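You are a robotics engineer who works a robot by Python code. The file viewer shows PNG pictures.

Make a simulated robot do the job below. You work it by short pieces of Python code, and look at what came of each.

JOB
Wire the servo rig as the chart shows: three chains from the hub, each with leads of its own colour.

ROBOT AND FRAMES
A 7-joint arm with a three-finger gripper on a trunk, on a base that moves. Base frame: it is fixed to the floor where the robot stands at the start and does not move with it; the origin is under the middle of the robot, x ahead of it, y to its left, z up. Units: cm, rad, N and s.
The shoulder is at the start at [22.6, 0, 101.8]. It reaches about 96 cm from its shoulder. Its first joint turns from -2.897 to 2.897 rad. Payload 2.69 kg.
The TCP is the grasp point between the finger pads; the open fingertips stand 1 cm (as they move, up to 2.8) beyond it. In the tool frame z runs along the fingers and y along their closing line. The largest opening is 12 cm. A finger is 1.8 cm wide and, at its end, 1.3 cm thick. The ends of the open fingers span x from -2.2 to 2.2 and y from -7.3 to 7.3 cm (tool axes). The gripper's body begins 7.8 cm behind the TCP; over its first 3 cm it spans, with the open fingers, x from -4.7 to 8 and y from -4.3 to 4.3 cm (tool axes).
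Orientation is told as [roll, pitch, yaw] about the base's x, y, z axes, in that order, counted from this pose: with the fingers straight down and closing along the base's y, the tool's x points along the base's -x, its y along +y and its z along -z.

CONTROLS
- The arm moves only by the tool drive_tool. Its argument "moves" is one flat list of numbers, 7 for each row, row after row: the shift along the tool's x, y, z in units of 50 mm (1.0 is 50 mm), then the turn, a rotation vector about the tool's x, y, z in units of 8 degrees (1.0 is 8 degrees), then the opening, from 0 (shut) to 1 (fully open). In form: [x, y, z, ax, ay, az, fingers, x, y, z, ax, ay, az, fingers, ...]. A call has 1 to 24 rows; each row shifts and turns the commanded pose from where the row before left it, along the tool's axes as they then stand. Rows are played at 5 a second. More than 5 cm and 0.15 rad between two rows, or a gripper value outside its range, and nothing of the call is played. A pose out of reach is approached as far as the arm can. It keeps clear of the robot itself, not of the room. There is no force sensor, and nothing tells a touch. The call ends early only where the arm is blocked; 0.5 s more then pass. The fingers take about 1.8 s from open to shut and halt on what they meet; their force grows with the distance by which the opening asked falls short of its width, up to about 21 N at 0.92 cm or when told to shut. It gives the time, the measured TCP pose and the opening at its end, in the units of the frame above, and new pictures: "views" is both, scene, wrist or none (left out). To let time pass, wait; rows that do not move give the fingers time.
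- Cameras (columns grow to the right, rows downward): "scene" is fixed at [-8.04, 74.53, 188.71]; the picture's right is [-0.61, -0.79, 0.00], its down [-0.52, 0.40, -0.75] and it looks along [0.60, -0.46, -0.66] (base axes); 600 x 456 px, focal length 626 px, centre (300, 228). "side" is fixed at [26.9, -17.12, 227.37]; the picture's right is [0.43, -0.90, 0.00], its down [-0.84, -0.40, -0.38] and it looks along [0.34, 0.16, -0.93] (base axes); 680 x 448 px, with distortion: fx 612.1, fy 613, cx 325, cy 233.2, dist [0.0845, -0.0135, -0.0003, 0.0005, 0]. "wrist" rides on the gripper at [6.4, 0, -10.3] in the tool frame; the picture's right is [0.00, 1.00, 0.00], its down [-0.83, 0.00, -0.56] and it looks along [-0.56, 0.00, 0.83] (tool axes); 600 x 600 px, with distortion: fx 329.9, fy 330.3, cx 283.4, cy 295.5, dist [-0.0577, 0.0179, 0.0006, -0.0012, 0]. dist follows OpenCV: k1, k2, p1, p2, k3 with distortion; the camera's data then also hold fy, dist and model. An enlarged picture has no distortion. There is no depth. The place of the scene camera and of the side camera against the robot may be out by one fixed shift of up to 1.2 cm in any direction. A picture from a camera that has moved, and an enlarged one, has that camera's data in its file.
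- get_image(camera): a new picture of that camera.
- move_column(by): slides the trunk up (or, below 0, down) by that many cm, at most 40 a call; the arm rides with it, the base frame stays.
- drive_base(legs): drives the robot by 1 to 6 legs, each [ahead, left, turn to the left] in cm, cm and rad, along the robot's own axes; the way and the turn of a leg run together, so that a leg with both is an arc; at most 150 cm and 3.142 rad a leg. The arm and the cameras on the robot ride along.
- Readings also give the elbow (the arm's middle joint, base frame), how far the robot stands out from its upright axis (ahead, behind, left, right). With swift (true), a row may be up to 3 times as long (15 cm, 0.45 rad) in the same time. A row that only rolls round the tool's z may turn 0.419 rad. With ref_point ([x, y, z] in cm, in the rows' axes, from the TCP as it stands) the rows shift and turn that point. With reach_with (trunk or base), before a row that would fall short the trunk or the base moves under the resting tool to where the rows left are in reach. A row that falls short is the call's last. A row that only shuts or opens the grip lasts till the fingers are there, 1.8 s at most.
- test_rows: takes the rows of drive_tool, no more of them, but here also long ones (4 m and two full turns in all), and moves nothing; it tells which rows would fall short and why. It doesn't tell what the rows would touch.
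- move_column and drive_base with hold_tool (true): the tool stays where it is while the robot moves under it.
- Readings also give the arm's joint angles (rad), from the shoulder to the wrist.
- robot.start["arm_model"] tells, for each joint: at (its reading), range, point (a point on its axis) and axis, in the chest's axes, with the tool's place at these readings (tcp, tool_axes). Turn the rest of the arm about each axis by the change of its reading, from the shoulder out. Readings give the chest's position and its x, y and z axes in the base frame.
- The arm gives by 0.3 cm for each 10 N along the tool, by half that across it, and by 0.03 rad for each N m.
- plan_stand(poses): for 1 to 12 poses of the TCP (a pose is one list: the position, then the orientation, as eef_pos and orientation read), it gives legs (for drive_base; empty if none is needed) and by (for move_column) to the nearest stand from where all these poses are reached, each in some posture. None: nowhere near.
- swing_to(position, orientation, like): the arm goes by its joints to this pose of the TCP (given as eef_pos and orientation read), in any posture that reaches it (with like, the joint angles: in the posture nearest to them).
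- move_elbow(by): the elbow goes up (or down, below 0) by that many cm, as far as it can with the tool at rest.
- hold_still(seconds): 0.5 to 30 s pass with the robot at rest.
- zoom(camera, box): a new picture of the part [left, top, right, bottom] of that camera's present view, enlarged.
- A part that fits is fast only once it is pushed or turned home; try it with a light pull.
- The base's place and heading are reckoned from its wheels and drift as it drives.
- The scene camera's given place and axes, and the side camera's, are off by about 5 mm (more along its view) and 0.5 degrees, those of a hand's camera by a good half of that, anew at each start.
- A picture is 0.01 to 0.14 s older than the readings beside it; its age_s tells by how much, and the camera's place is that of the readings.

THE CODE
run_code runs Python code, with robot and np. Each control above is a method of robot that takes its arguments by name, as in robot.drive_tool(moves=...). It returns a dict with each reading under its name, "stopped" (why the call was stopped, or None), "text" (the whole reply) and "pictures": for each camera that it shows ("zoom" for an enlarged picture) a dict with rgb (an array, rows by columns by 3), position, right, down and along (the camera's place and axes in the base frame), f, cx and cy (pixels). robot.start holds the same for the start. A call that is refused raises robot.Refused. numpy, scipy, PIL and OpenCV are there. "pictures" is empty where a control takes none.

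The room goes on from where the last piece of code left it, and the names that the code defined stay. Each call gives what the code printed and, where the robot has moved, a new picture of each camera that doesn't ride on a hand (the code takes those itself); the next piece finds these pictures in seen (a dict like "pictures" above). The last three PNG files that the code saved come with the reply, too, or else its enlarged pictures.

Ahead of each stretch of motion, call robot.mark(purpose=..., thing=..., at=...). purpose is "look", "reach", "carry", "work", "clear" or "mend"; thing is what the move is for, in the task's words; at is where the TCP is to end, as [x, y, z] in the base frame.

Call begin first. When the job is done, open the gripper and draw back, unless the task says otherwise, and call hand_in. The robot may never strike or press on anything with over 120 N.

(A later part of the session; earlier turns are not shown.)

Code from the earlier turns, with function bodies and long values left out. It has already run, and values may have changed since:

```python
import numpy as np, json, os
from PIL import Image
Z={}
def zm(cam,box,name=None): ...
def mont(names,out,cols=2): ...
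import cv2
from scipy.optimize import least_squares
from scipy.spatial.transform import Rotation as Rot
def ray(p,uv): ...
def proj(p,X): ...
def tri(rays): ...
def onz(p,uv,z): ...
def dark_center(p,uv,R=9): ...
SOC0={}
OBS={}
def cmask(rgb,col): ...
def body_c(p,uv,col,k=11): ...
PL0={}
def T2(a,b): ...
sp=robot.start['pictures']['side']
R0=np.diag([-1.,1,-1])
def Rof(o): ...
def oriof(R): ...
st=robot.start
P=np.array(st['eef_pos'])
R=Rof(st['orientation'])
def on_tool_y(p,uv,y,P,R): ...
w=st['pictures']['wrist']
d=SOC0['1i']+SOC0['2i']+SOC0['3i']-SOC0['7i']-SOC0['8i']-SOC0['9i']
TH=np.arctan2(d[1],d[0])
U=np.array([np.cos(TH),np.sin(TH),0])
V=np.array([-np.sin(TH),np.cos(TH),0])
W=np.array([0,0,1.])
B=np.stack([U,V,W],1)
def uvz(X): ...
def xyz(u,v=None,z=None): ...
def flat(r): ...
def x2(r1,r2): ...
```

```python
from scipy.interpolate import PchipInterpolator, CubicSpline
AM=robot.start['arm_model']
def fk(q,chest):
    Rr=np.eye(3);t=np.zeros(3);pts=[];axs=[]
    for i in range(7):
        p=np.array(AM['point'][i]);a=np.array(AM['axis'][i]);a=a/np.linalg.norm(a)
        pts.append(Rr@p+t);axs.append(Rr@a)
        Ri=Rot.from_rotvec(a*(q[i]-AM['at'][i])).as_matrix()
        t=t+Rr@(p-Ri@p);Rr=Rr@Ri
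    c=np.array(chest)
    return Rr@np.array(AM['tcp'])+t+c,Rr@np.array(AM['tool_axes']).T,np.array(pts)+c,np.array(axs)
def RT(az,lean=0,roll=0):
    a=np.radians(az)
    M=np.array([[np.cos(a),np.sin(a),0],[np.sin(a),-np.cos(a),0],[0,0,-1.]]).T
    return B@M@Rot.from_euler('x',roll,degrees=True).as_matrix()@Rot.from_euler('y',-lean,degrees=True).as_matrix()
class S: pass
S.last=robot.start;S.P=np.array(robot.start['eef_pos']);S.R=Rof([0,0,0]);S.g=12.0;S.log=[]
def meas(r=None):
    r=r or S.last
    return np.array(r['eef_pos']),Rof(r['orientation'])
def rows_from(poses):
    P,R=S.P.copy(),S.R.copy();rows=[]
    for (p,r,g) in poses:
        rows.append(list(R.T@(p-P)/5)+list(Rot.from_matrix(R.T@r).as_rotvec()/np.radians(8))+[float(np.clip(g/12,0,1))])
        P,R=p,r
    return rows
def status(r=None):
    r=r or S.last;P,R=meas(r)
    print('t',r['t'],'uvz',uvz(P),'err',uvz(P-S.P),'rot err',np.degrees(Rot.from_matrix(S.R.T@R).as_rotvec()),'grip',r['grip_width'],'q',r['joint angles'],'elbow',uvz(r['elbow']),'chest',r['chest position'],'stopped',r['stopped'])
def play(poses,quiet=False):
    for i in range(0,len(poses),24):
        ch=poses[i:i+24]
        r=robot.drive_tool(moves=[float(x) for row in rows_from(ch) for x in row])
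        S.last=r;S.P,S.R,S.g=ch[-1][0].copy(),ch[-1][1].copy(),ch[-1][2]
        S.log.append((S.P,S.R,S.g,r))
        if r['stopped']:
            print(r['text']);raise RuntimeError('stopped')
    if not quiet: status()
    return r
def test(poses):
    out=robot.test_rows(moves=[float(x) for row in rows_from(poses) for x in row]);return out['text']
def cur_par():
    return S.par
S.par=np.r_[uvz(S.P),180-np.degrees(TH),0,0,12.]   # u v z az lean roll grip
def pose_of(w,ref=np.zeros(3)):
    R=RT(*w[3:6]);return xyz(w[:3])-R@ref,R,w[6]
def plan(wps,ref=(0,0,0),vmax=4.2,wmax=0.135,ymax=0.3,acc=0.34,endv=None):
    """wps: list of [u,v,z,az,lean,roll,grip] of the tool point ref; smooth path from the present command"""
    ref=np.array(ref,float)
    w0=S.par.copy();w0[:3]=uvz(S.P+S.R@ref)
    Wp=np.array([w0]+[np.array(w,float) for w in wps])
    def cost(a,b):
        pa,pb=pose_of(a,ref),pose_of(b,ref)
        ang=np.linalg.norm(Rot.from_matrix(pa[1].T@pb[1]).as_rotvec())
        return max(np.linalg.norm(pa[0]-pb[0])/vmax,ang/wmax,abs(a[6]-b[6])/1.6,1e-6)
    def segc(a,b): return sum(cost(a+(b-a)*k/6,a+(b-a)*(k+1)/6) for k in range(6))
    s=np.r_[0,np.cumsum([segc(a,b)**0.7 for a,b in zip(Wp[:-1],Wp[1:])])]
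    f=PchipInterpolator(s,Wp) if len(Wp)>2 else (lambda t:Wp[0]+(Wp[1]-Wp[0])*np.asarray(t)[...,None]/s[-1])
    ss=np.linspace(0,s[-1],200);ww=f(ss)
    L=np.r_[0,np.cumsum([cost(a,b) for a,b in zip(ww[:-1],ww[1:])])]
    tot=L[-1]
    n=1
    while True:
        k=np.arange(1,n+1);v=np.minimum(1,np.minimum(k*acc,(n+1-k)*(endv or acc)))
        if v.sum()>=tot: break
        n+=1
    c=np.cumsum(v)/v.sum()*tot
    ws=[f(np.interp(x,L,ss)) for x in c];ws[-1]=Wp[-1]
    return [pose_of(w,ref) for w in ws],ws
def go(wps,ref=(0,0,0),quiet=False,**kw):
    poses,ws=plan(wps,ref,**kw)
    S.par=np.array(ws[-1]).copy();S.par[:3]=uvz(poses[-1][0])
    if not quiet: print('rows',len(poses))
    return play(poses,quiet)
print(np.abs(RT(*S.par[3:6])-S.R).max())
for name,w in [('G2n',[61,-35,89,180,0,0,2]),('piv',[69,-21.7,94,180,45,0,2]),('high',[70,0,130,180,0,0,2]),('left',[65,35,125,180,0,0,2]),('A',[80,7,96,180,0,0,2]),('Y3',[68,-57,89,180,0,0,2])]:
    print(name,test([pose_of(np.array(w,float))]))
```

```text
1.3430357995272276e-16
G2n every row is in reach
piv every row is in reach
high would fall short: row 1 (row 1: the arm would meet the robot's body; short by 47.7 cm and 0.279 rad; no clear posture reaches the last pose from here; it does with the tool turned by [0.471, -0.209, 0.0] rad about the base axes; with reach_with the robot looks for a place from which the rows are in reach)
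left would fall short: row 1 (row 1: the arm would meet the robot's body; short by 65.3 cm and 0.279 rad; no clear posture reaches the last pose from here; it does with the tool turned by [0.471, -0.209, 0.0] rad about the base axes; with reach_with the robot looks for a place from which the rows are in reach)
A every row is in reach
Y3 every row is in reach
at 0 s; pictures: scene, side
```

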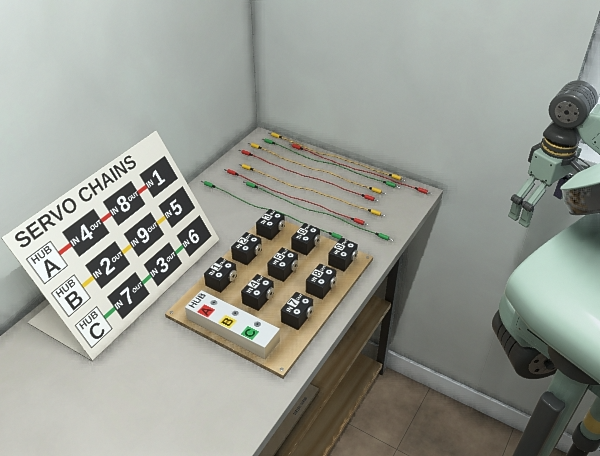

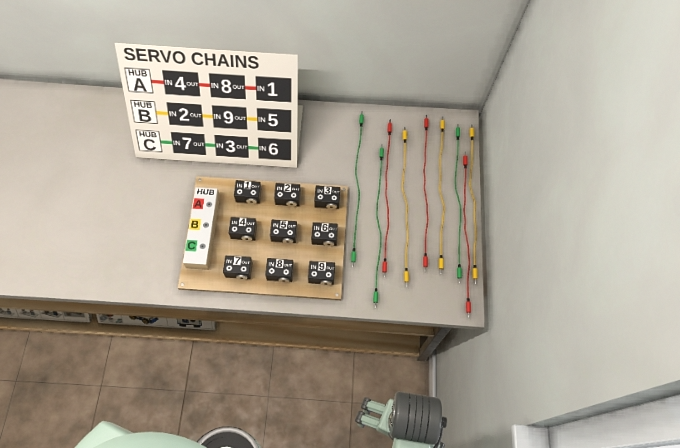

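```python
robot.mark(purpose='reach',thing='green lead, first plug',at=list(xyz(61.9,-34.8,88.8)))
go([[58,-35,101,180,0,0,2.0]])
WV=[]
def wshot(name=None):
    r=robot.get_image(camera='wrist');p=r['pictures']['wrist'];p['P'],p['R']=meas(r) if 'eef_pos' in r else meas()
    if name: Image.fromarray(p['rgb']).save(name+'.png');Z[name]=p
    return p
p=wshot('w1');print(p['P'],S.last['eef_pos'])
```

```text
rows 9
t 2.5 uvz [ 57.98  -34.973 100.69 ] err [-0.02   0.027 -0.31 ] rot err [-0.172  0.058 -0.138] grip 1.95 q [1.237, 1.962, -1.286, 1.777, 2.021, -1.749, 0.264] elbow [ 23.    -41.283 116.67 ] chest [12.64, -0.08, 101.74] stopped None
[ 66.71 -11.6  100.69] [66.71, -11.6, 100.69]
at 2 s; pictures: scene, side, w1.png
```

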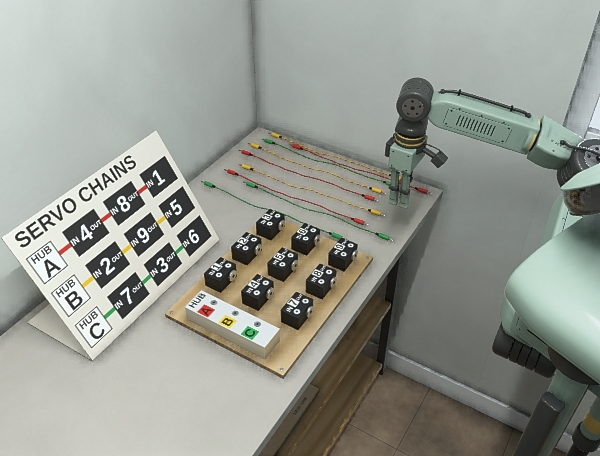

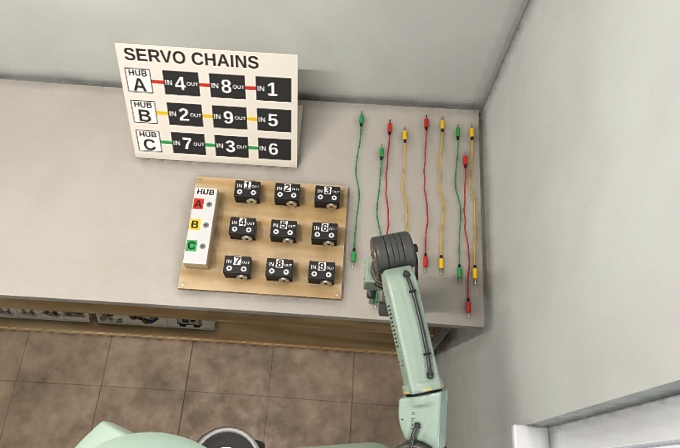

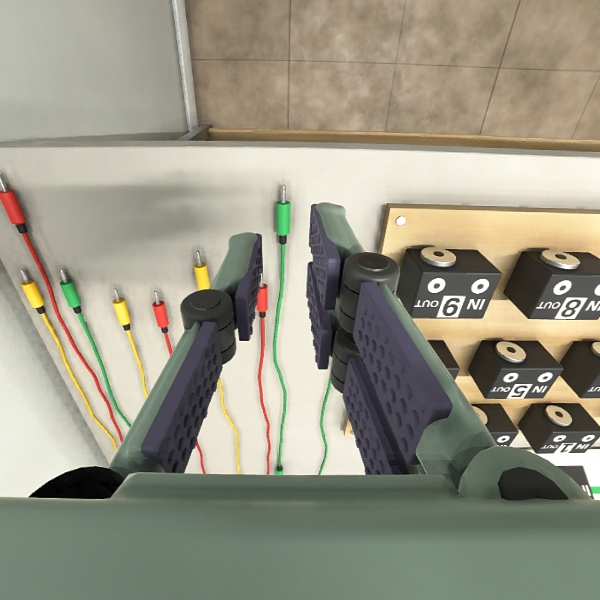

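```python
P,R=meas();print('cam in tool',R.T@(p['position']-P),R.T@p['right'],R.T@p['down'],R.T@p['along'])
def zw(box,name=None):
    q=zm('wrist',box,name);q['P'],q['R']=meas();q['cam']='wrist';return q
zw([400,240,600,440],'wa');zw([210,160,360,310],'wb');zw([0,160,190,350],'wc')
zm('scene',[365,130,455,215],'sa')
mont(['wa','wb','wc','sa'],'m1')
```

```text
cam in tool [  6.39   -0.081 -10.504] [0.004 1.    0.001] [-0.831  0.004 -0.556] [-0.556  0.001  0.831]
at 2 s; pictures: wc.png, sa.png, m1.png
```

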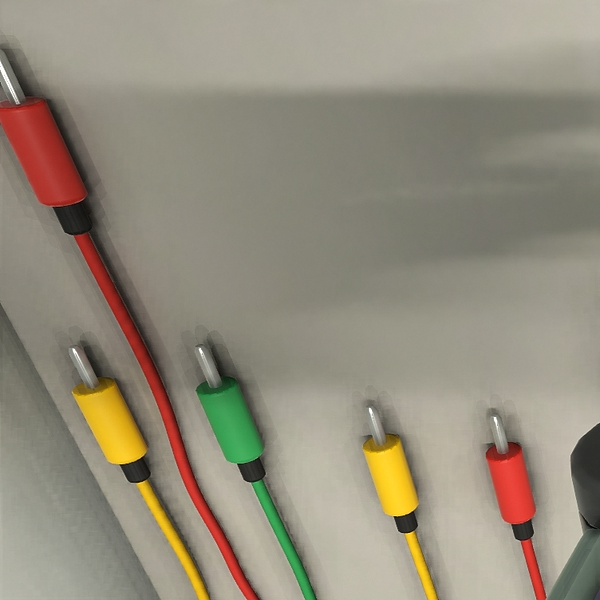

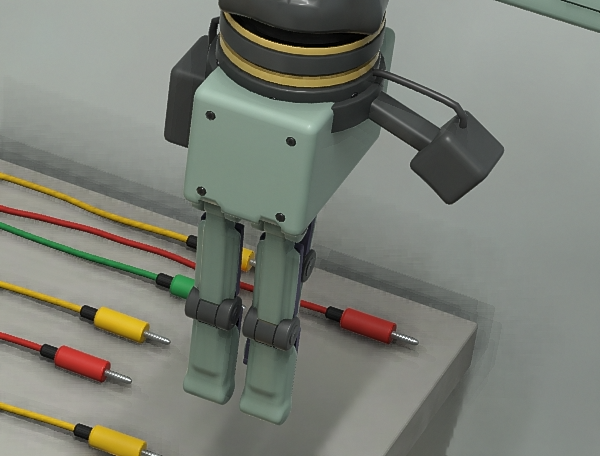

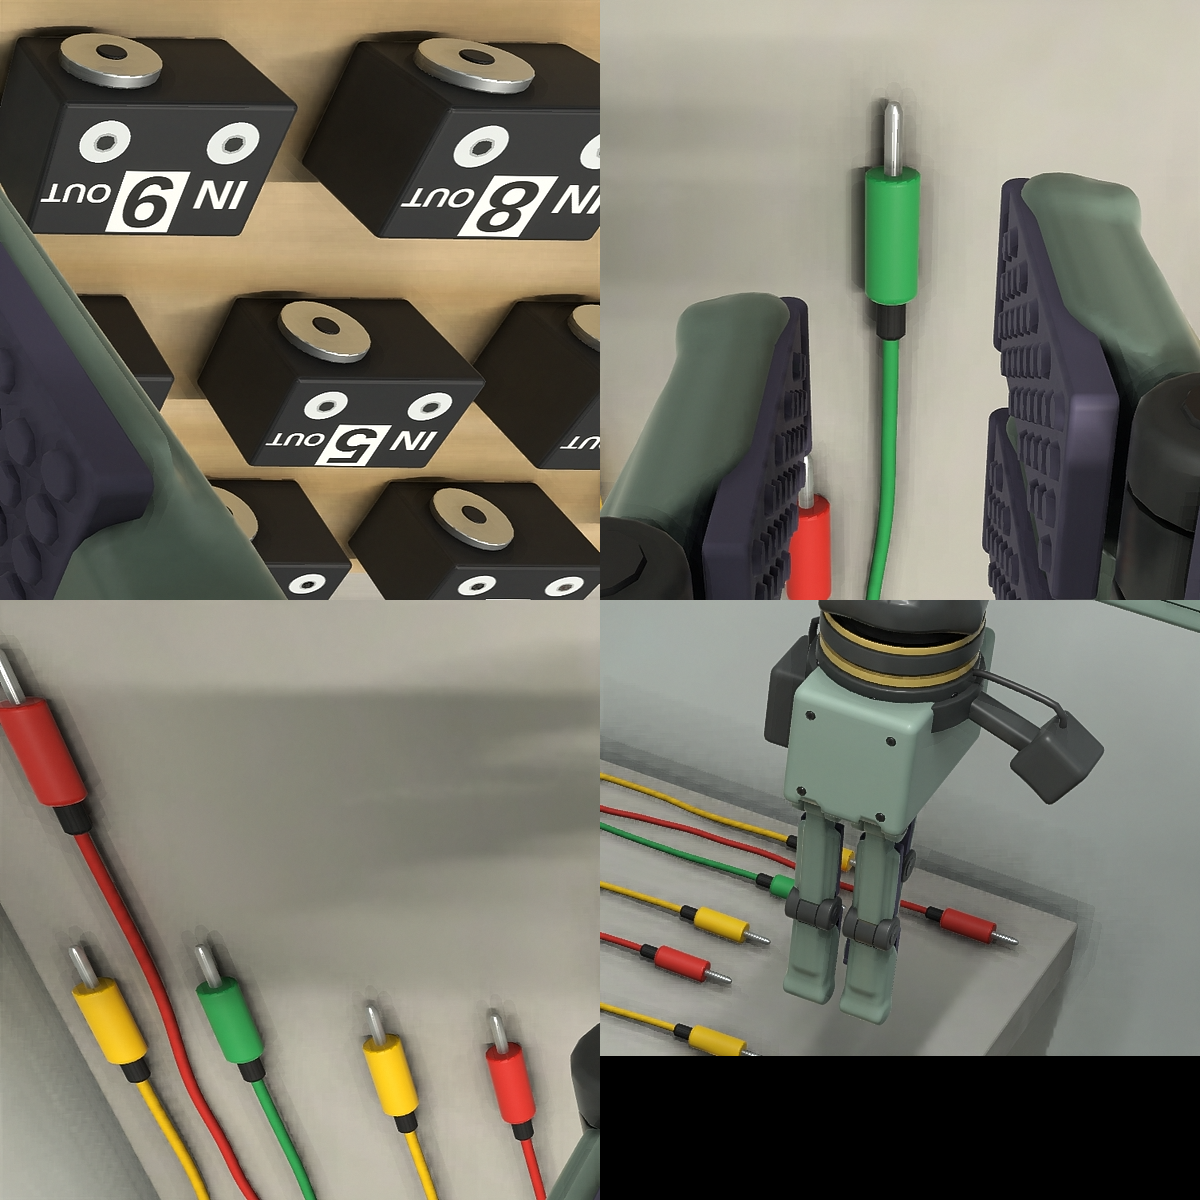

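```python
GRID={}
for n in range(1,10):
    r_,c_=divmod(n-1,3)
    GRID[f'{n}i']=np.array([20-10.*r_,-10.*c_,0]);GRID[f'{n}o']=np.array([20-10.*r_,-10.*c_-3.4,0])
GRID['A']=np.array([16,7,0.]);GRID['B']=np.array([10.5,7,0]);GRID['C']=np.array([5,7,0.])
def ring_center(p,uv,Rpx,hub=False):
    """centre of the socket's ring; returns None if not clean"""
    g=cv2.cvtColor(p['rgb'],cv2.COLOR_RGB2GRAY).astype(np.float32)
    x0,y0=int(round(uv[0])),int(round(uv[1]));h=int(Rpx*2.0)+2
    H,Wd=g.shape
    if not(0<=x0<Wd and 0<=y0<H): return None
    xa,ya=max(0,x0-h),max(0,y0-h)
    sub=g[ya:y0+h,xa:x0+h]
    k=3;sub=cv2.resize(cv2.GaussianBlur(sub,(0,0),0.8),None,fx=k,fy=k,interpolation=cv2.INTER_LINEAR)
    if hub:
        hi=np.percentile(sub,80);m=sub<0.8*hi
    else:
        lo,hi=np.percentile(sub,[20,97]);m=sub>(lo+hi)/2
    cs,_=cv2.findContours(m.astype(np.uint8),cv2.RETR_EXTERNAL,cv2.CHAIN_APPROX_NONE)
    best=None
    for c in cs:
        if len(c)<30: continue
        (cx,cy),(a,b),ang=cv2.fitEllipse(c)
        if not(1.4*Rpx*k<max(a,b)<2.8*Rpx*k): continue
        t=np.radians(ang);d=c[:,0,:]-[cx,cy]
        rr=np.hypot((d@[np.cos(t),np.sin(t)])/(a/2),(d@[-np.sin(t),np.cos(t)])/(b/2))
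        if rr.std()>0.035: continue
        cc=np.array([(cx+.5)/k-.5+xa,(cy+.5)/k-.5+ya])
        if best is None or np.linalg.norm(cc-uv)<np.linalg.norm(best-uv): best=cc
    return best
def camR(p): 
    M=np.stack([p['right'],p['down'],p['along']],1);u_,_,vt=np.linalg.svd(M);return u_@vt
def with_pose(p,o,Rc):
    q=dict(p);q['position']=o;q['right'],q['down'],q['along']=Rc[:,0],Rc[:,1],Rc[:,2];return q
def find_sockets(p,SO):
    out={}
    for k,X in SO.items():
        z=(X-p['position'])@p['along']
        if z<3: continue
        c=ring_center(p,proj(p,X),0.68*p['f']/z,hub=k in 'ABC')
        if c is not None: out[k]=c
    return out
FIX={'side':[],'scene':[]}
for n in ['s1','s2','s3','s4']:
    for k,c in find_sockets(Z[n],SOC0).items(): FIX['side'].append((Z[n],k,c))
for n in ['c1','c2','c3','c4']:
    for k,c in find_sockets(Z[n],SOC0).items(): FIX['scene'].append((Z[n],k,c))
print(len(FIX['side']),len(FIX['scene']))
for k in PL0:
    FIX['side'].append((OBS[k][0][0],k,OBS[k][0][1]));FIX['scene'].append((OBS[k][1][0],k,OBS[k][1][1]))
for k in ['9i','9o','8o','5i','5o','2i','1o','1i']: print(k,proj(Z['wa'],SOC0[k]))
ob=[]
for k,uv in {'9o':(104,141),'9i':(233,143),'8o':(481,146),'5o':(325,404),'5i':(429,406),'2i':(307,583),'1o':(476,585),'1i':(563,586)}.items():
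    z=(SOC0[k]-Z['wa']['position'])@Z['wa']['along'];c=ring_center(Z['wa'],np.array(uv,float),0.68*Z['wa']['f']/z);print(k,c)
    if c is not None: ob.append((Z['wa'],k,c))
ob.append((Z['wb'],'G2n',body_c(Z['wb'],(292,236),'g',21)))
for k,uv in {'Y3n':(109,420),'G3n':(229,420),'Y2n':(390,475),'R2n':(510,483)}.items(): ob.append((Z['wc'],k,body_c(Z['wc'],uv,k[0].lower(),21)))
WV=[dict(Pc=S.P.copy(),Rc=S.R.copy(),Pm=meas()[0],Rm=meas()[1],o=Z['wa']['position'],R=camR(Z['wa']),obs=ob)]
print([(k,c) for _,k,c in ob])
```

```text
31 36
9i [256.286 143.639]
9o [124.845 142.756]
8o [511.277 145.503]
5i [459.083 412.743]
5o [352.314 412.036]
2i [333.844 595.295]
1o [507.722 596.008]
1i [597.472 596.453]
9o [104.459 141.202]
9i [232.634 142.837]
8o [480.752 146.057]
5o [325.488 404.949]
5i [429.391 406.085]
2i [306.671 583.355]
1o [476.505 585.085]
1i [563.853 585.974]
[('9o', array([104.459, 141.202])), ('9i', array([232.634, 142.837])), ('8o', array([480.752, 146.057])), ('5o', array([325.488, 404.949])), ('5i', array([429.391, 406.085])), ('2i', array([306.671, 583.355])), ('1o', array([476.505, 585.085])), ('1i', array([563.853, 585.974])), ('G2n', array([291.899, 236.933])), ('Y3n', array([111.634, 422.951])), ('G3n', array([231.51 , 422.867])), ('Y2n', array([392.065, 478.367])), ('R2n', array([512.028, 487.215]))]
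at 2 s; pictures: none, as the robot has not moved
```

```python
st=robot.start;w=st['pictures']['wrist']
M_o=np.array([6.4,0,-10.3]);al=np.array([-0.556,0,0.8312]);al/=np.linalg.norm(al)
M_R=np.stack([np.array([0,1.,0]),np.cross(al,[0,1.,0]),al],1)
def nrm(p,uv): return np.array([(uv[0]-p['cx'])/p['f'],(uv[1]-p['cy'])/p['f']])
pa=dict(f=1044.2,cx=928.7,cy=219.9);pb=dict(f=946.7,cx=-359.7,cy=257.1)
FING=[('open',0.87,-1,nrm(pa,(424,83))),('open',-0.87,-1,nrm(pa,(459,214))),('open',2.17,1,nrm(pb,(142,47))),('open',0.43,1,nrm(pb,(102,180))),('open',-0.43,1,nrm(pb,(84,228))),('open',-2.17,1,nrm(pb,(53,333)))]
wb=Z['wb']
FING+=[('n',2.17,1,nrm(wb,(403,181))),('n',0.43,1,nrm(wb,(394,350))),('n',-0.43,1,nrm(wb,(390,412))),('n',-2.17,1,nrm(wb,(383,548))),('n',0.87,-1,nrm(wb,(207,299))),('n',-0.87,-1,nrm(wb,(211,455)))]
PK=list(PL0)
def rv(x): return Rot.from_rotvec(x).as_matrix()
def tool_est(w):
    Rc=w['R']@M_R.T;Pc=w['o']-Rc@M_o
    Rm=Rot.from_matrix([Rc,w['Rm'],w['Rc']]).mean().as_matrix()
    return (Pc+w['Pm']+w['Pc'])/3,Rm
def unpack(x):
    D={};i=0
    def take(n):
        nonlocal i;i+=n;return x[i-n:i]
    D['rig']=take(4);D['sc']=take(1)[0];D['hub']=take(3);D['zp']=take(1)[0];D['pl']=take(36).reshape(18,2)
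    D['side']=take(6);D['scene']=take(6);D['mount']=take(6);D['fing']=take(3);D['views']=take(6*len(WV)).reshape(-1,6)
    return D
def points(D):
    a=D['rig'][3];Rz=rv([0,0,a]);pts={}
    for k,g in GRID.items(): pts[k]=D['rig'][:3]+Rz@((g+(D['hub'] if k in 'ABC' else 0))*(1+D['sc']))
    for k,q in zip(PK,D['pl']): pts[k]=np.r_[q,D['zp']]
    return pts
CAM0={c:(st['pictures'][c]['position'],camR(st['pictures'][c])) for c in ('side','scene')}
def res(x,show=False):
    D=unpack(x);pts=points(D);r=[]
    def addobs(o,Rc,obs,tag):
        rr=[]
        for p,k,c in obs:
            d=Rc.T@(pts[k]-o);e=(d[:2]/d[2]-nrm(p,c))*d[2]
            r.extend(e/(0.012 if k in GRID else 0.05));rr.append(e)
        if show: print(tag,'rms',np.sqrt(np.mean(np.square(rr))),'max',np.abs(rr).max())
    for c in ('side','scene'):
        addobs(CAM0[c][0]+D[c][:3],CAM0[c][1]@rv(D[c][3:]),FIX[c],c)
        r.extend(D[c][:3]/0.8);r.extend(D[c][3:]/0.008)
    mo=M_o+D['mount'][:3];mR=M_R@rv(D['mount'][3:])
    r.extend(D['mount'][:3]/0.3);r.extend(D['mount'][3:]/0.005)
    for w,dv in zip(WV,D['views']):
        P,R=tool_est(w);P=P+dv[:3];R=R@rv(dv[3:])
        addobs(P+R@mo,R@mR,w['obs'],'wrist')
        r.extend(dv[:3]/0.07);r.extend(dv[3:]/0.003)
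    for kind,x_,sg,n in FING:
        X=np.array([x_,sg*(6.0 if kind=='open' else D['fing'][2]),D['fing'][0] if kind=='open' else D['fing'][1]])
        d=mR.T@(X-mo);e=(d[:2]/d[2]-n)*d[2];r.extend(e/0.04)
        if show>1: print(kind,x_,e)
    r.append((D['fing'][0]-0.95)/0.08);r.append((D['fing'][2]-0.975)/0.1)
    r.append(D['sc']/0.004);r.extend(D['hub']/0.1)
    return np.array(r)
x0=np.r_[SOC0['7i'],TH,0,0,0,0,86.5,np.array([PL0[k][:2] for k in PK]).ravel(),np.zeros(18),1,2.7,1,np.zeros(6*len(WV))]
def ba(show=1):
    global x0,BA,SOC,PLG,mo,mR,CAM
    n=4+1+3+1+36+18+3+6*len(WV)
    x0=np.r_[x0,np.zeros(n-len(x0))]
    sol=least_squares(res,x0,loss='soft_l1',f_scale=2.0,x_scale='jac');x0=sol.x;BA=unpack(x0);res(x0,show)
    pts=points(BA);SOC={k:pts[k] for k in GRID};PLG={k:pts[k] for k in PK}
    mo=M_o+BA['mount'][:3];mR=M_R@rv(BA['mount'][3:])
    CAM={c:(CAM0[c][0]+BA[c][:3],CAM0[c][1]@rv(BA[c][3:])) for c in CAM0}
    for k in ['sc','hub','zp','side','scene','mount','fing','views']: print(k,BA[k])
    print('7i',uvz(SOC['7i']),'theta',np.degrees(BA['rig'][3]),'G2n',uvz(PLG['G2n']))
ba(2)
```

```text
side rms 0.005267379223734004 max 0.03125486764368753
scene rms 0.004134904909779558 max 0.014730473665474005
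wrist rms 0.01206584718942752 max 0.052057887806391194
open 0.87 [-0.019  0.053]
open -0.87 [-0.004 -0.028]
open 2.17 [0.006 0.022]
open 0.43 [ 0.004 -0.069]
open -0.43 [0.01  0.027]
open -2.17 [-0.003 -0.043]
n 2.17 [-0.    0.04]
n 0.43 [ 0.001 -0.052]
n -0.43 [0.001 0.048]
n -2.17 [-0.001 -0.015]
n 0.87 [-0.001  0.065]
n -0.87 [ 0.005 -0.062]
sc 0.0018150589628276833
hub [0.    0.    0.001]
zp 85.54841184660035
side [-0.264  0.266 -0.513  0.002  0.004  0.002]
scene [ 0.068  0.058 -0.363 -0.001 -0.001 -0.002]
mount [ 0.043 -0.088  0.261 -0.003  0.001 -0.008]
fing [0.924 2.675 0.993]
views [[ 0.001 -0.002  0.006 -0.    -0.002 -0.001]]
7i [64.52  -0.098 90.199] theta 21.063093440507963 G2n [ 61.204 -35.089  85.548]
at 2 s; pictures: none, as the robot has not moved
```

```python
from scipy.spatial import ConvexHull
ZT=85.0
def fixcam(p,cam,P=None,R=None):
    if cam=='wrist': return with_pose(p,P+R@mo,R@mR)
    return with_pose(p,*CAM[cam])
def colourness(rgb,col):
    f=cv2.GaussianBlur(rgb.astype(np.float32),(0,0),0.7);r,g,b=f[...,0],f[...,1],f[...,2];s=r+g+b+30
    if col=='g': return (g-np.maximum(r,b))/s>0.085
    if col=='r': return (r-np.maximum(g,b))/s>0.21
    if col=='y': return ((np.minimum(r,g*1.15)-b)/s>0.27)&(g>0.6*r)
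def edge_pts(p,col,uv,rpx):
    m=colourness(p['rgb'],col).astype(np.uint8)
    m=cv2.morphologyEx(m,cv2.MORPH_CLOSE,np.ones((3,3),np.uint8))
    n,l,stt,c=cv2.connectedComponentsWithStats(m)
    k=max(3,int(rpx*0.85)|1)
    core=cv2.morphologyEx(m,cv2.MORPH_OPEN,cv2.getStructuringElement(cv2.MORPH_ELLIPSE,(k,k)))
    n2,l2,s2,c2=cv2.connectedComponentsWithStats(core)
    if n2<2: return np.zeros((0,2))
    i=1+np.argmin(np.linalg.norm(c2[1:]-uv,axis=1))
    if np.linalg.norm(c2[i]-uv)>5*rpx: return np.zeros((0,2))
    kk=max(3,int(rpx*0.5)|1)
    mm=m&cv2.dilate((l2==i).astype(np.uint8),np.ones((kk,kk),np.uint8))
    big=cv2.resize(cv2.GaussianBlur(mm.astype(np.float32),(0,0),0.8),None,fx=2,fy=2)>0.5
    cs,_=cv2.findContours(big.astype(np.uint8),cv2.RETR_EXTERNAL,cv2.CHAIN_APPROX_NONE)
    e=max(cs,key=len)[:,0,:].astype(float);e=(e+.5)/2-.5
    H,Wd=m.shape;e=e[(e[:,0]>1)&(e[:,1]>1)&(e[:,0]<Wd-2)&(e[:,1]<H-2)]
    return e[::max(1,len(e)//160)]
DIM=dict(r=0.55,L=2.5,pin=1.4,bev=0.08)
_t=np.linspace(0,2*np.pi,40,endpoint=False)
def rings(c,a,spec):
    e1=np.cross(a,[0.3,0.5,0.81]);e1/=np.linalg.norm(e1);e2=np.cross(a,e1)
    circ=np.outer(np.cos(_t),e1)+np.outer(np.sin(_t),e2)
    return np.concatenate([c+a*s+circ*r for s,r in spec])
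def body_pts(c,a,r=None,L=None):
    r=r or DIM['r'];L=L or DIM['L'];b=DIM['bev']
    return rings(c,a,[(-L/2,r-b),(-L/2+b,r),(L/2-b,r),(L/2,r-b)])
def pin_pts(c,a):
    L=DIM['L']/2;t=L+DIM['pin']
    return rings(c,a,[(L,0.2),(t-0.2,0.2),(t-0.06,0.14),(t,0.02)])
def sdist(poly2d,e):
    eq=ConvexHull(poly2d).equations
    return (e@eq[:,:2].T+eq[:,2]).max(1)
def draw_plug(p,c,a,img=None,col=(255,0,255)):
    img=p['rgb'].copy() if img is None else img
    for pts in (body_pts(c,a),pin_pts(c,a)):
        q=proj(p,pts);h=q[ConvexHull(q).vertices]
        cv2.polylines(img,[np.round(h*16).astype(np.int32)],True,col,1,cv2.LINE_AA,4)
    return img
def fit_lying(pics,col,c0,az0,z=None,freedim=False,freez=False):
    z=ZT+DIM['r'] if z is None else z
    E=[];
    for p in pics:
        dz=(c0-p['position'])@p['along'];E.append((edge_pts(p,col,proj(p,c0),0.55*p['f']/dz),dz/p['f']))
    def mk(x): return np.array([x[0],x[1],x[3] if freez else z]),B@np.array([np.cos(x[2]),np.sin(x[2]),0])
    def f(x):
        c,a=mk(x);pts=body_pts(c,a,*(x[4:6] if freedim else ()))
        return np.concatenate([sdist(proj(p,pts),e)*s for p,(e,s) in zip(pics,E) if len(e)]+[(x[3:]-[z,0.55,2.5])*1e-3])
    x=np.r_[c0[:2],np.radians(az0),z,0.55,2.5]
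    for fs in (0.3,0.05,0.015): x=least_squares(f,x,loss='cauchy',f_scale=fs,diff_step=None,x_scale=1).x
    c,a=mk(x)
    print('plug',uvz(c),'az',round(np.degrees(x[2]),1),'med res',np.median(np.abs(f(x))).round(3),x[4:] if freedim else '')
    return c,a,np.degrees(x[2])
Pt,Rt=tool_est(WV[0]);Pt=Pt+BA['views'][0][:3];Rt=Rt@rv(BA['views'][0][3:])
pics=[fixcam(Z['wb'],'wrist',Pt,Rt),fixcam(Z['s5'],'side'),fixcam(Z['c5'],'scene')]
c,a,az=fit_lying(pics,'g',PLG['G2n'],180,freedim=True,freez=True)
Image.fromarray(draw_plug(pics[0],c,a)).save('a.png')
print(uvz(Pt-S.P))
```

```text
plug [ 61.18  -35.102  85.531] az 179.9 med res 0.01 [0.54  2.609]
[-0.008 -0.008 -0.131]
at 2 s; pictures: a.png
```

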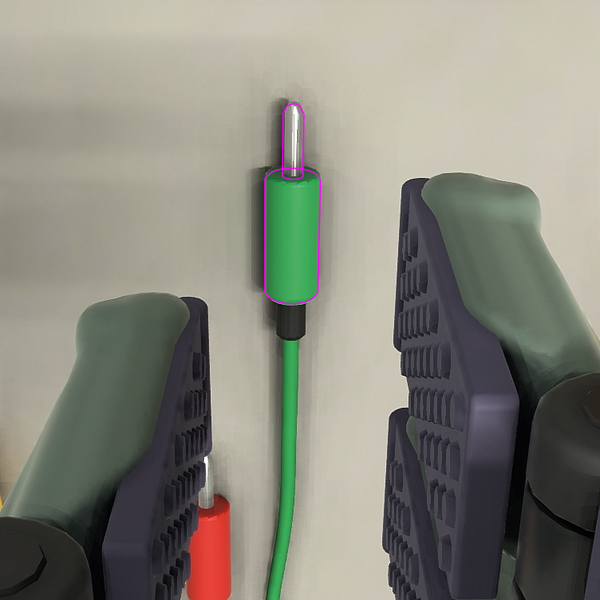

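```python
DIM['L']=2.6
go([[62.23,-35.10,91.0,180,0,0,2.0]])
zw([200,130,370,300],'wb');zw([400,130,600,330],'wa');zm('scene',[350,195,420,255],'sa')
Image.fromarray(robot.get_image(camera='wrist')['pictures']['wrist']['rgb']).save('w.png')
mont(['wb','wa','w','sa'],'m1')
```

```text
rows 5
t 4.0 uvz [ 62.179 -35.156  90.73 ] err [-0.051 -0.056 -0.27 ] rot err [0.057 0.172 0.091] grip 1.95 q [1.131, 1.847, -1.475, 1.78, 1.862, -1.607, 0.297] elbow [ 26.742 -42.64  112.19 ] chest [12.65, -0.01, 101.92] stopped None
at 4 s; pictures: scene, side, sa.png, w.png, m1.png
```

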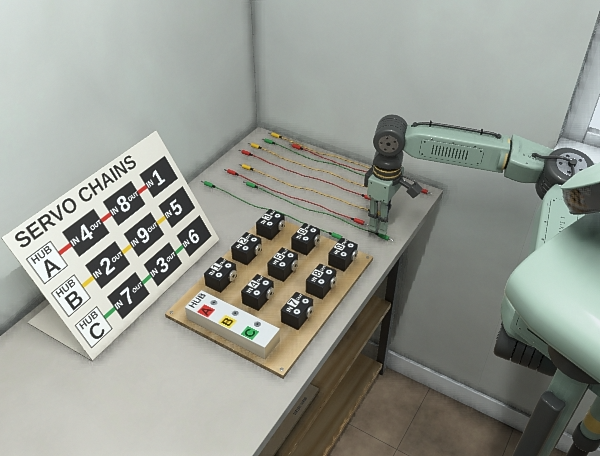

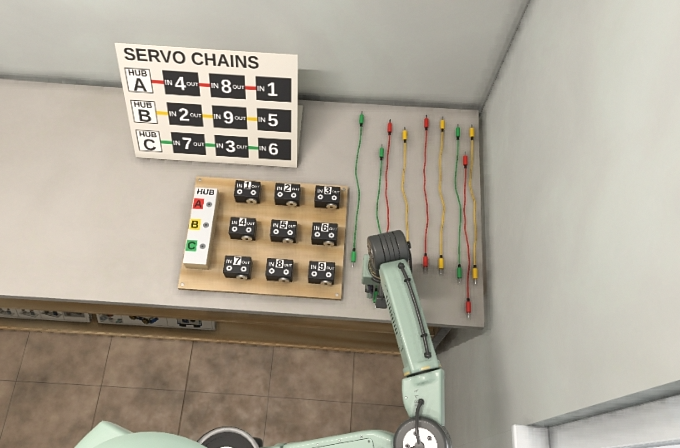

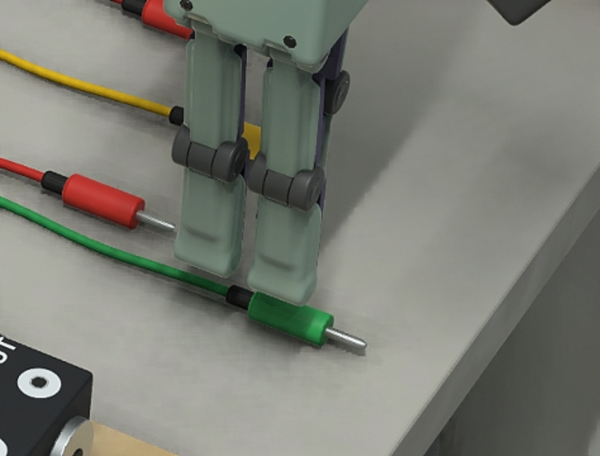

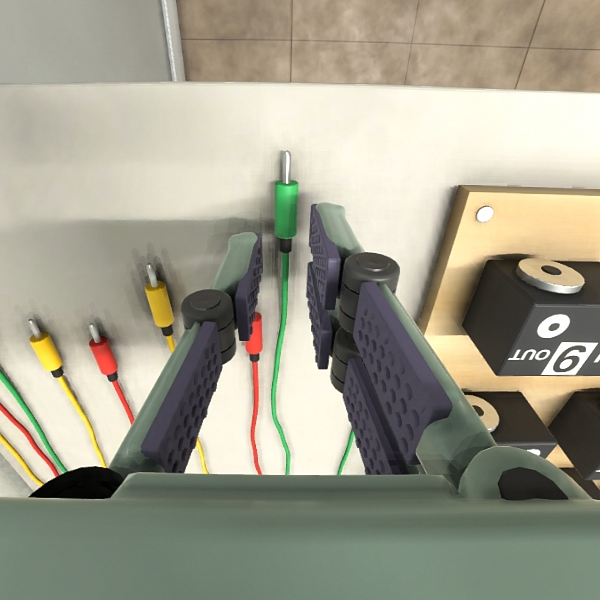

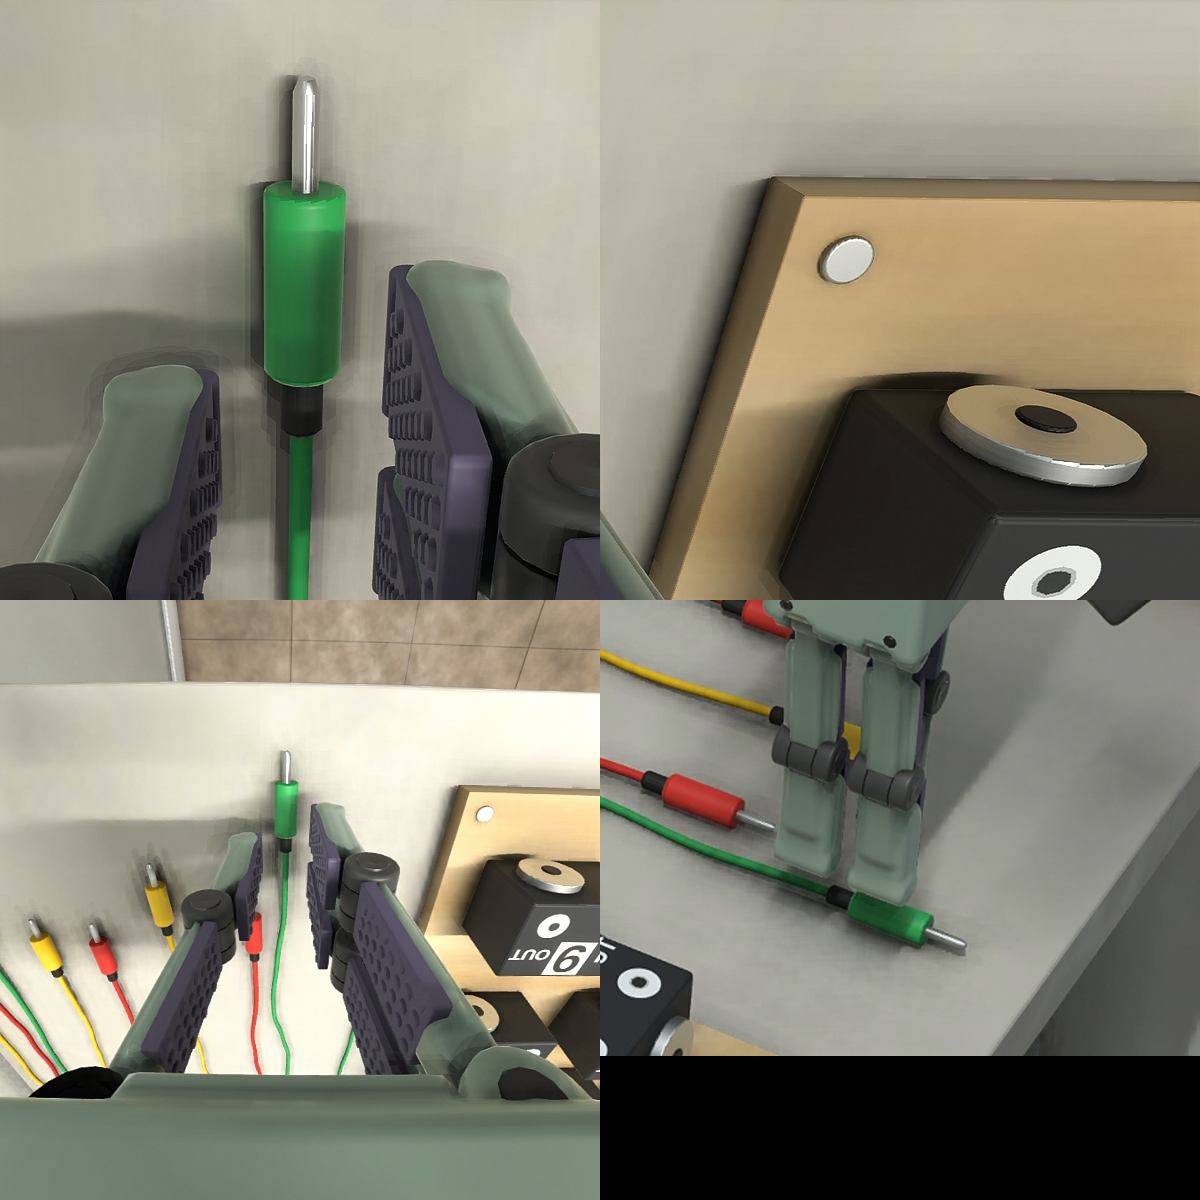

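```python
zw([480,260,600,380],'wa');zw([10,250,190,430],'wc')
def new_view(obs,p):
    return dict(Pc=S.P.copy(),Rc=S.R.copy(),Pm=meas()[0],Rm=meas()[1],o=p['position'],R=camR(p),obs=obs)
v=new_view([],Z['wa']);Pt,Rt=tool_est(v)
ob=[(Z['wa'],k,c) for k,c in find_sockets(fixcam(Z['wa'],'wrist',Pt,Rt),SOC).items()]
ob.append((Z['wb'],'G2n',body_c(Z['wb'],(303,283),'g',31)))
for k in ['Y2n','R2n','Y1n']:
    ob.append((Z['wc'],k,body_c(Z['wc'],proj(fixcam(Z['wc'],'wrist',Pt,Rt),PLG[k]),k[0].lower(),25)))
print([(k,c) for _,k,c in ob])
v['obs']=ob;WV.append(v);ba()
for w,dv in zip(WV,BA['views']):
    P,R=tool_est(w);P=P+dv[:3];R=R@rv(dv[3:]);print('true-cmd',uvz(P-w['Pc']),'true-meas',uvz(P-w['Pm']),np.degrees(Rot.from_matrix(w['Rc'].T@R).as_rotvec()))
c,a,az=fit_lying([fixcam(Z['wb'],'wrist',P,R),fixcam(Z['s5'],'side'),fixcam(Z['c5'],'scene')],'g',PLG['G2n'],180,freez=True)
print('plug in tool',R.T@(c-P))
Image.fromarray(draw_plug(fixcam(Z['wb'],'wrist',P,R),c,a)).save('a.png')
```

```text
[('9o', array([363.388, 327.59 ])), ('G2n', array([302.393, 287.587])), ('Y2n', array([127.422, 337.745])), ('R2n', array([319.464, 349.883])), ('Y1n', array([503.151, 183.508]))]
side rms 0.005282037612619925 max 0.032317787648006836
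scene rms 0.004239006514041104 max 0.01501113897381107
wrist rms 0.012508961215048716 max 0.0530504082500696
wrist rms 0.007271104001889325 max 0.014433427611499603
sc 0.0019196885508994093
hub [0.    0.    0.002]
zp 85.52845740750242
side [-0.285  0.268 -0.51   0.002  0.005  0.003]
scene [ 0.06   0.069 -0.366 -0.001 -0.001 -0.002]
mount [ 0.047 -0.082  0.263 -0.003  0.001 -0.008]
fing [0.924 2.673 0.993]
views [[-0.016 -0.014 -0.007 -0.001 -0.002 -0.   ]
 [ 0.018  0.012  0.014  0.001 -0.    -0.   ]]
7i [64.507 -0.099 90.182] theta 21.05178992693627 G2n [ 61.189 -35.099  85.528]
true-cmd [-0.029 -0.013 -0.145] true-meas [-0.009 -0.04   0.165] [-0.126 -0.06  -0.197]
true-cmd [ 0.012 -0.021 -0.151] true-meas [0.063 0.035 0.119] [ 0.067  0.105 -0.086]
plug [ 61.173 -35.109  85.505] az 179.8 med res 0.013 
plug in tool [1.059 0.02  5.346]
at 4 s; pictures: wa.png, wc.png, a.png
```

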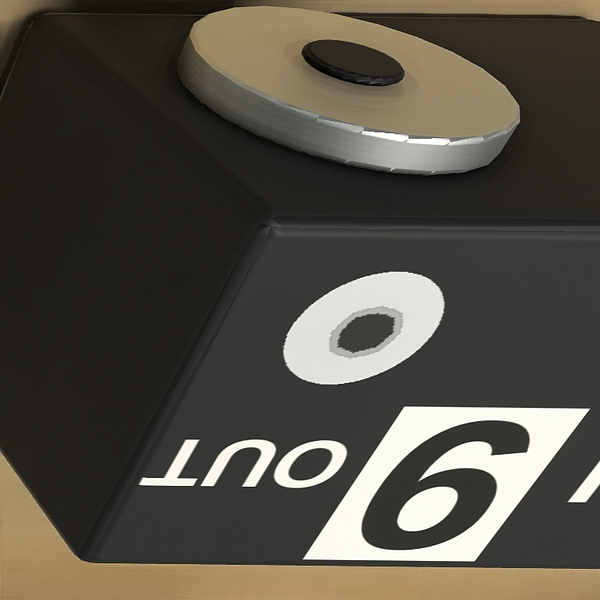

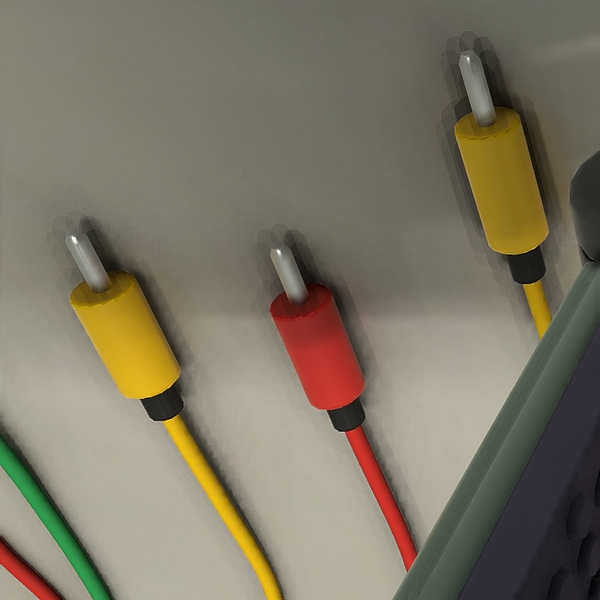

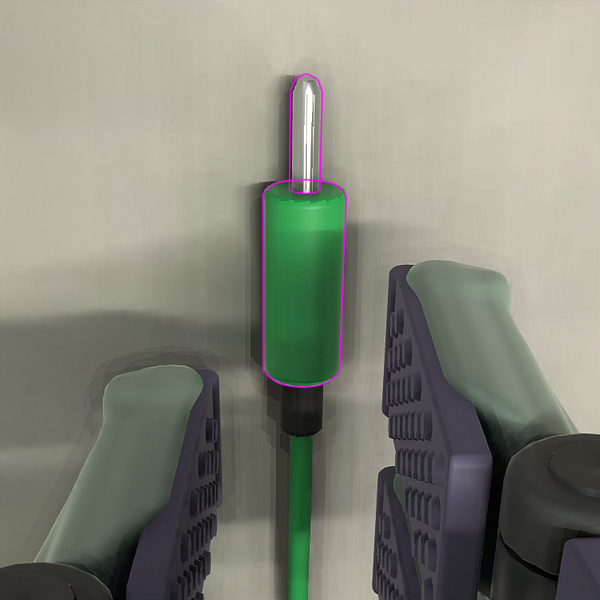

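```python
go([[62.23,-35.10,87.87,180,0,0,2.0]])
def grip(w,quiet=False):
    S.par[6]=w
    return play([(S.P,S.R,w)],quiet)
grip(0)
zw([200,150,370,320],'wb');zm('scene',[350,205,420,260],'sa')
mont(['wb','sa'],'m1')
```

```text
rows 3
t 4.9 uvz [ 62.344 -34.952  87.74 ] err [ 0.114  0.148 -0.13 ] rot err [0.172 0.057 0.091] grip 1.95 q [1.129, 1.817, -1.522, 1.805, 1.82, -1.562, 0.309] elbow [ 26.792 -42.928 110.63 ] chest [12.59, -0.04, 101.81] stopped None
t 5.7 uvz [ 62.431 -35.115  87.77 ] err [ 0.201 -0.015 -0.1  ] rot err [ 0.     0.057 -0.08 ] grip 1.1 q [1.129, 1.815, -1.522, 1.803, 1.82, -1.562, 0.307] elbow [ 27.067 -42.605 110.86 ] chest [12.61, -0.04, 101.81] stopped None
at 6 s; pictures: scene, side, wb.png, sa.png, m1.png
```

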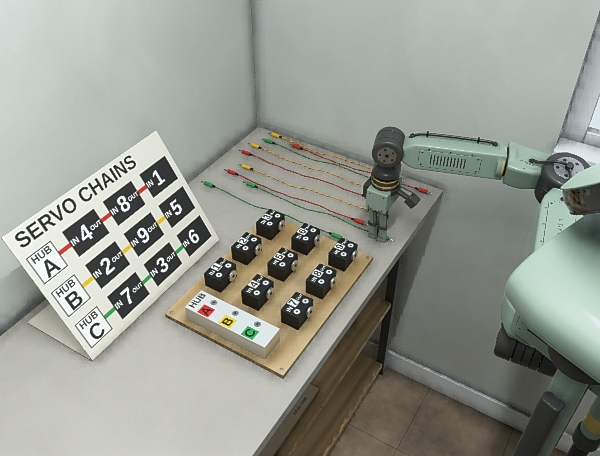

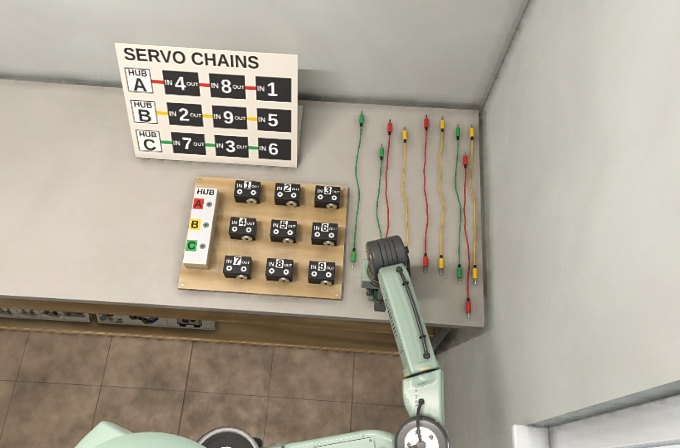

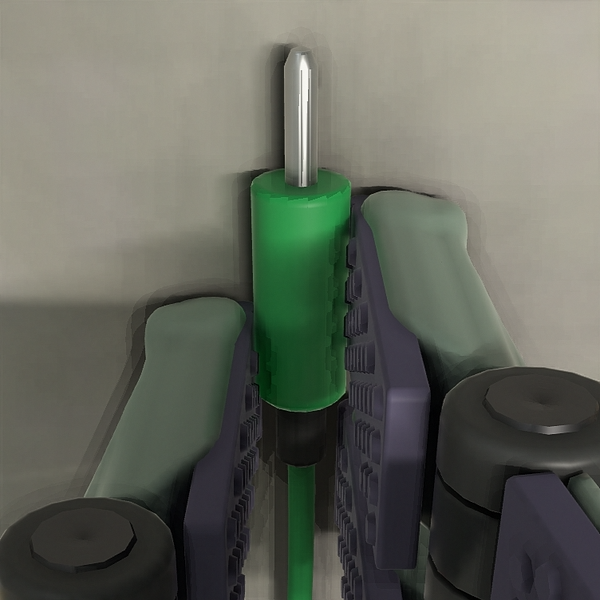

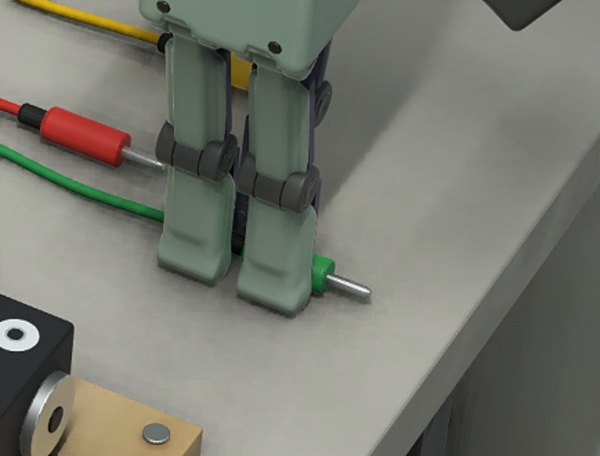

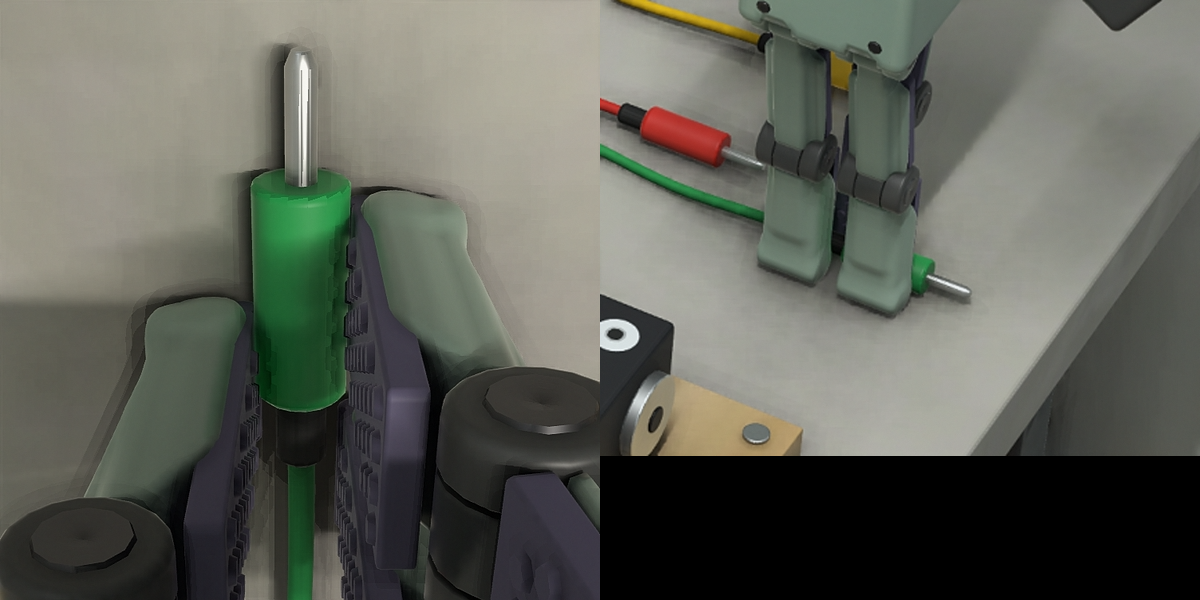

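```python
Pw,Rw=tool_est(WV[1]);Pw=Pw+BA['views'][1][:3];Rw=Rw@rv(BA['views'][1][3:])
dth=BA['rig'][3]-TH;TH=BA['rig'][3]
U=np.array([np.cos(TH),np.sin(TH),0]);V=np.array([-np.sin(TH),np.cos(TH),0]);B=np.stack([U,V,W],1)
S.par[:3]=uvz(S.P);S.par[3]-=np.degrees(dth)
pw=fixcam(Z['wa'],'wrist',Pw,Rw);ZS=SOC['9o'][2]
s9=uvz(SOC['9o']);print('9o',s9)
for uv in [(95,562),(590,568),(280,222),(590,226),(175,395)]: print(uvz(onz(pw,uv,ZS))-s9)
OFF=np.array([0,0,-0.15])   # true - commanded
Cp=np.array([0.65,0,2.2])
uw=s9[0]+3.1
robot.mark(purpose='carry',thing='green lead, first plug',at=list(xyz(uw+2,-21.6,93)))
wps=[[62.5,-34.5,90,180,8,0,0],[67,-28,95,180,35,0,0],[uw+2.8,-21.6,94,180,45,0,0],[uw+2.8,-21.6,ZS+1.25+0.15,180,45,0,0]]
print(test(plan(wps,Cp)[0]))
go(wps,Cp)
zw([200,130,370,300],'wb');zm('scene',[315,205,395,275],'sa')
Image.fromarray(robot.get_image(camera='wrist')['pictures']['wrist']['rgb']).save('w.png')
mont(['wb','w','sa'],'m1',3)
for f in ['wb','w','sa']: os.remove(f+'.png')
```

```text
9o [ 64.507 -23.339  90.182]
[ 3.088 -1.236  0.   ]
[3.088 3.813 0.   ]
[-1.15  -1.278  0.   ]
[-1.149  1.4    0.   ]
[ 0.832 -1.36   0.   ]
every row is in reach
rows 9
t 7.9 uvz [ 69.306 -21.436  93.55 ] err [-0.005  0.164 -0.048] rot err [-0.107  0.08   0.18 ] grip 1.1 q [1.213, 1.724, -1.382, 2.321, 1.222, -1.056, 0.911] elbow [ 24.009 -43.326 108.17 ] chest [12.59, -0.05, 101.98] stopped None
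at 8 s; pictures: scene, side, m1.png
```

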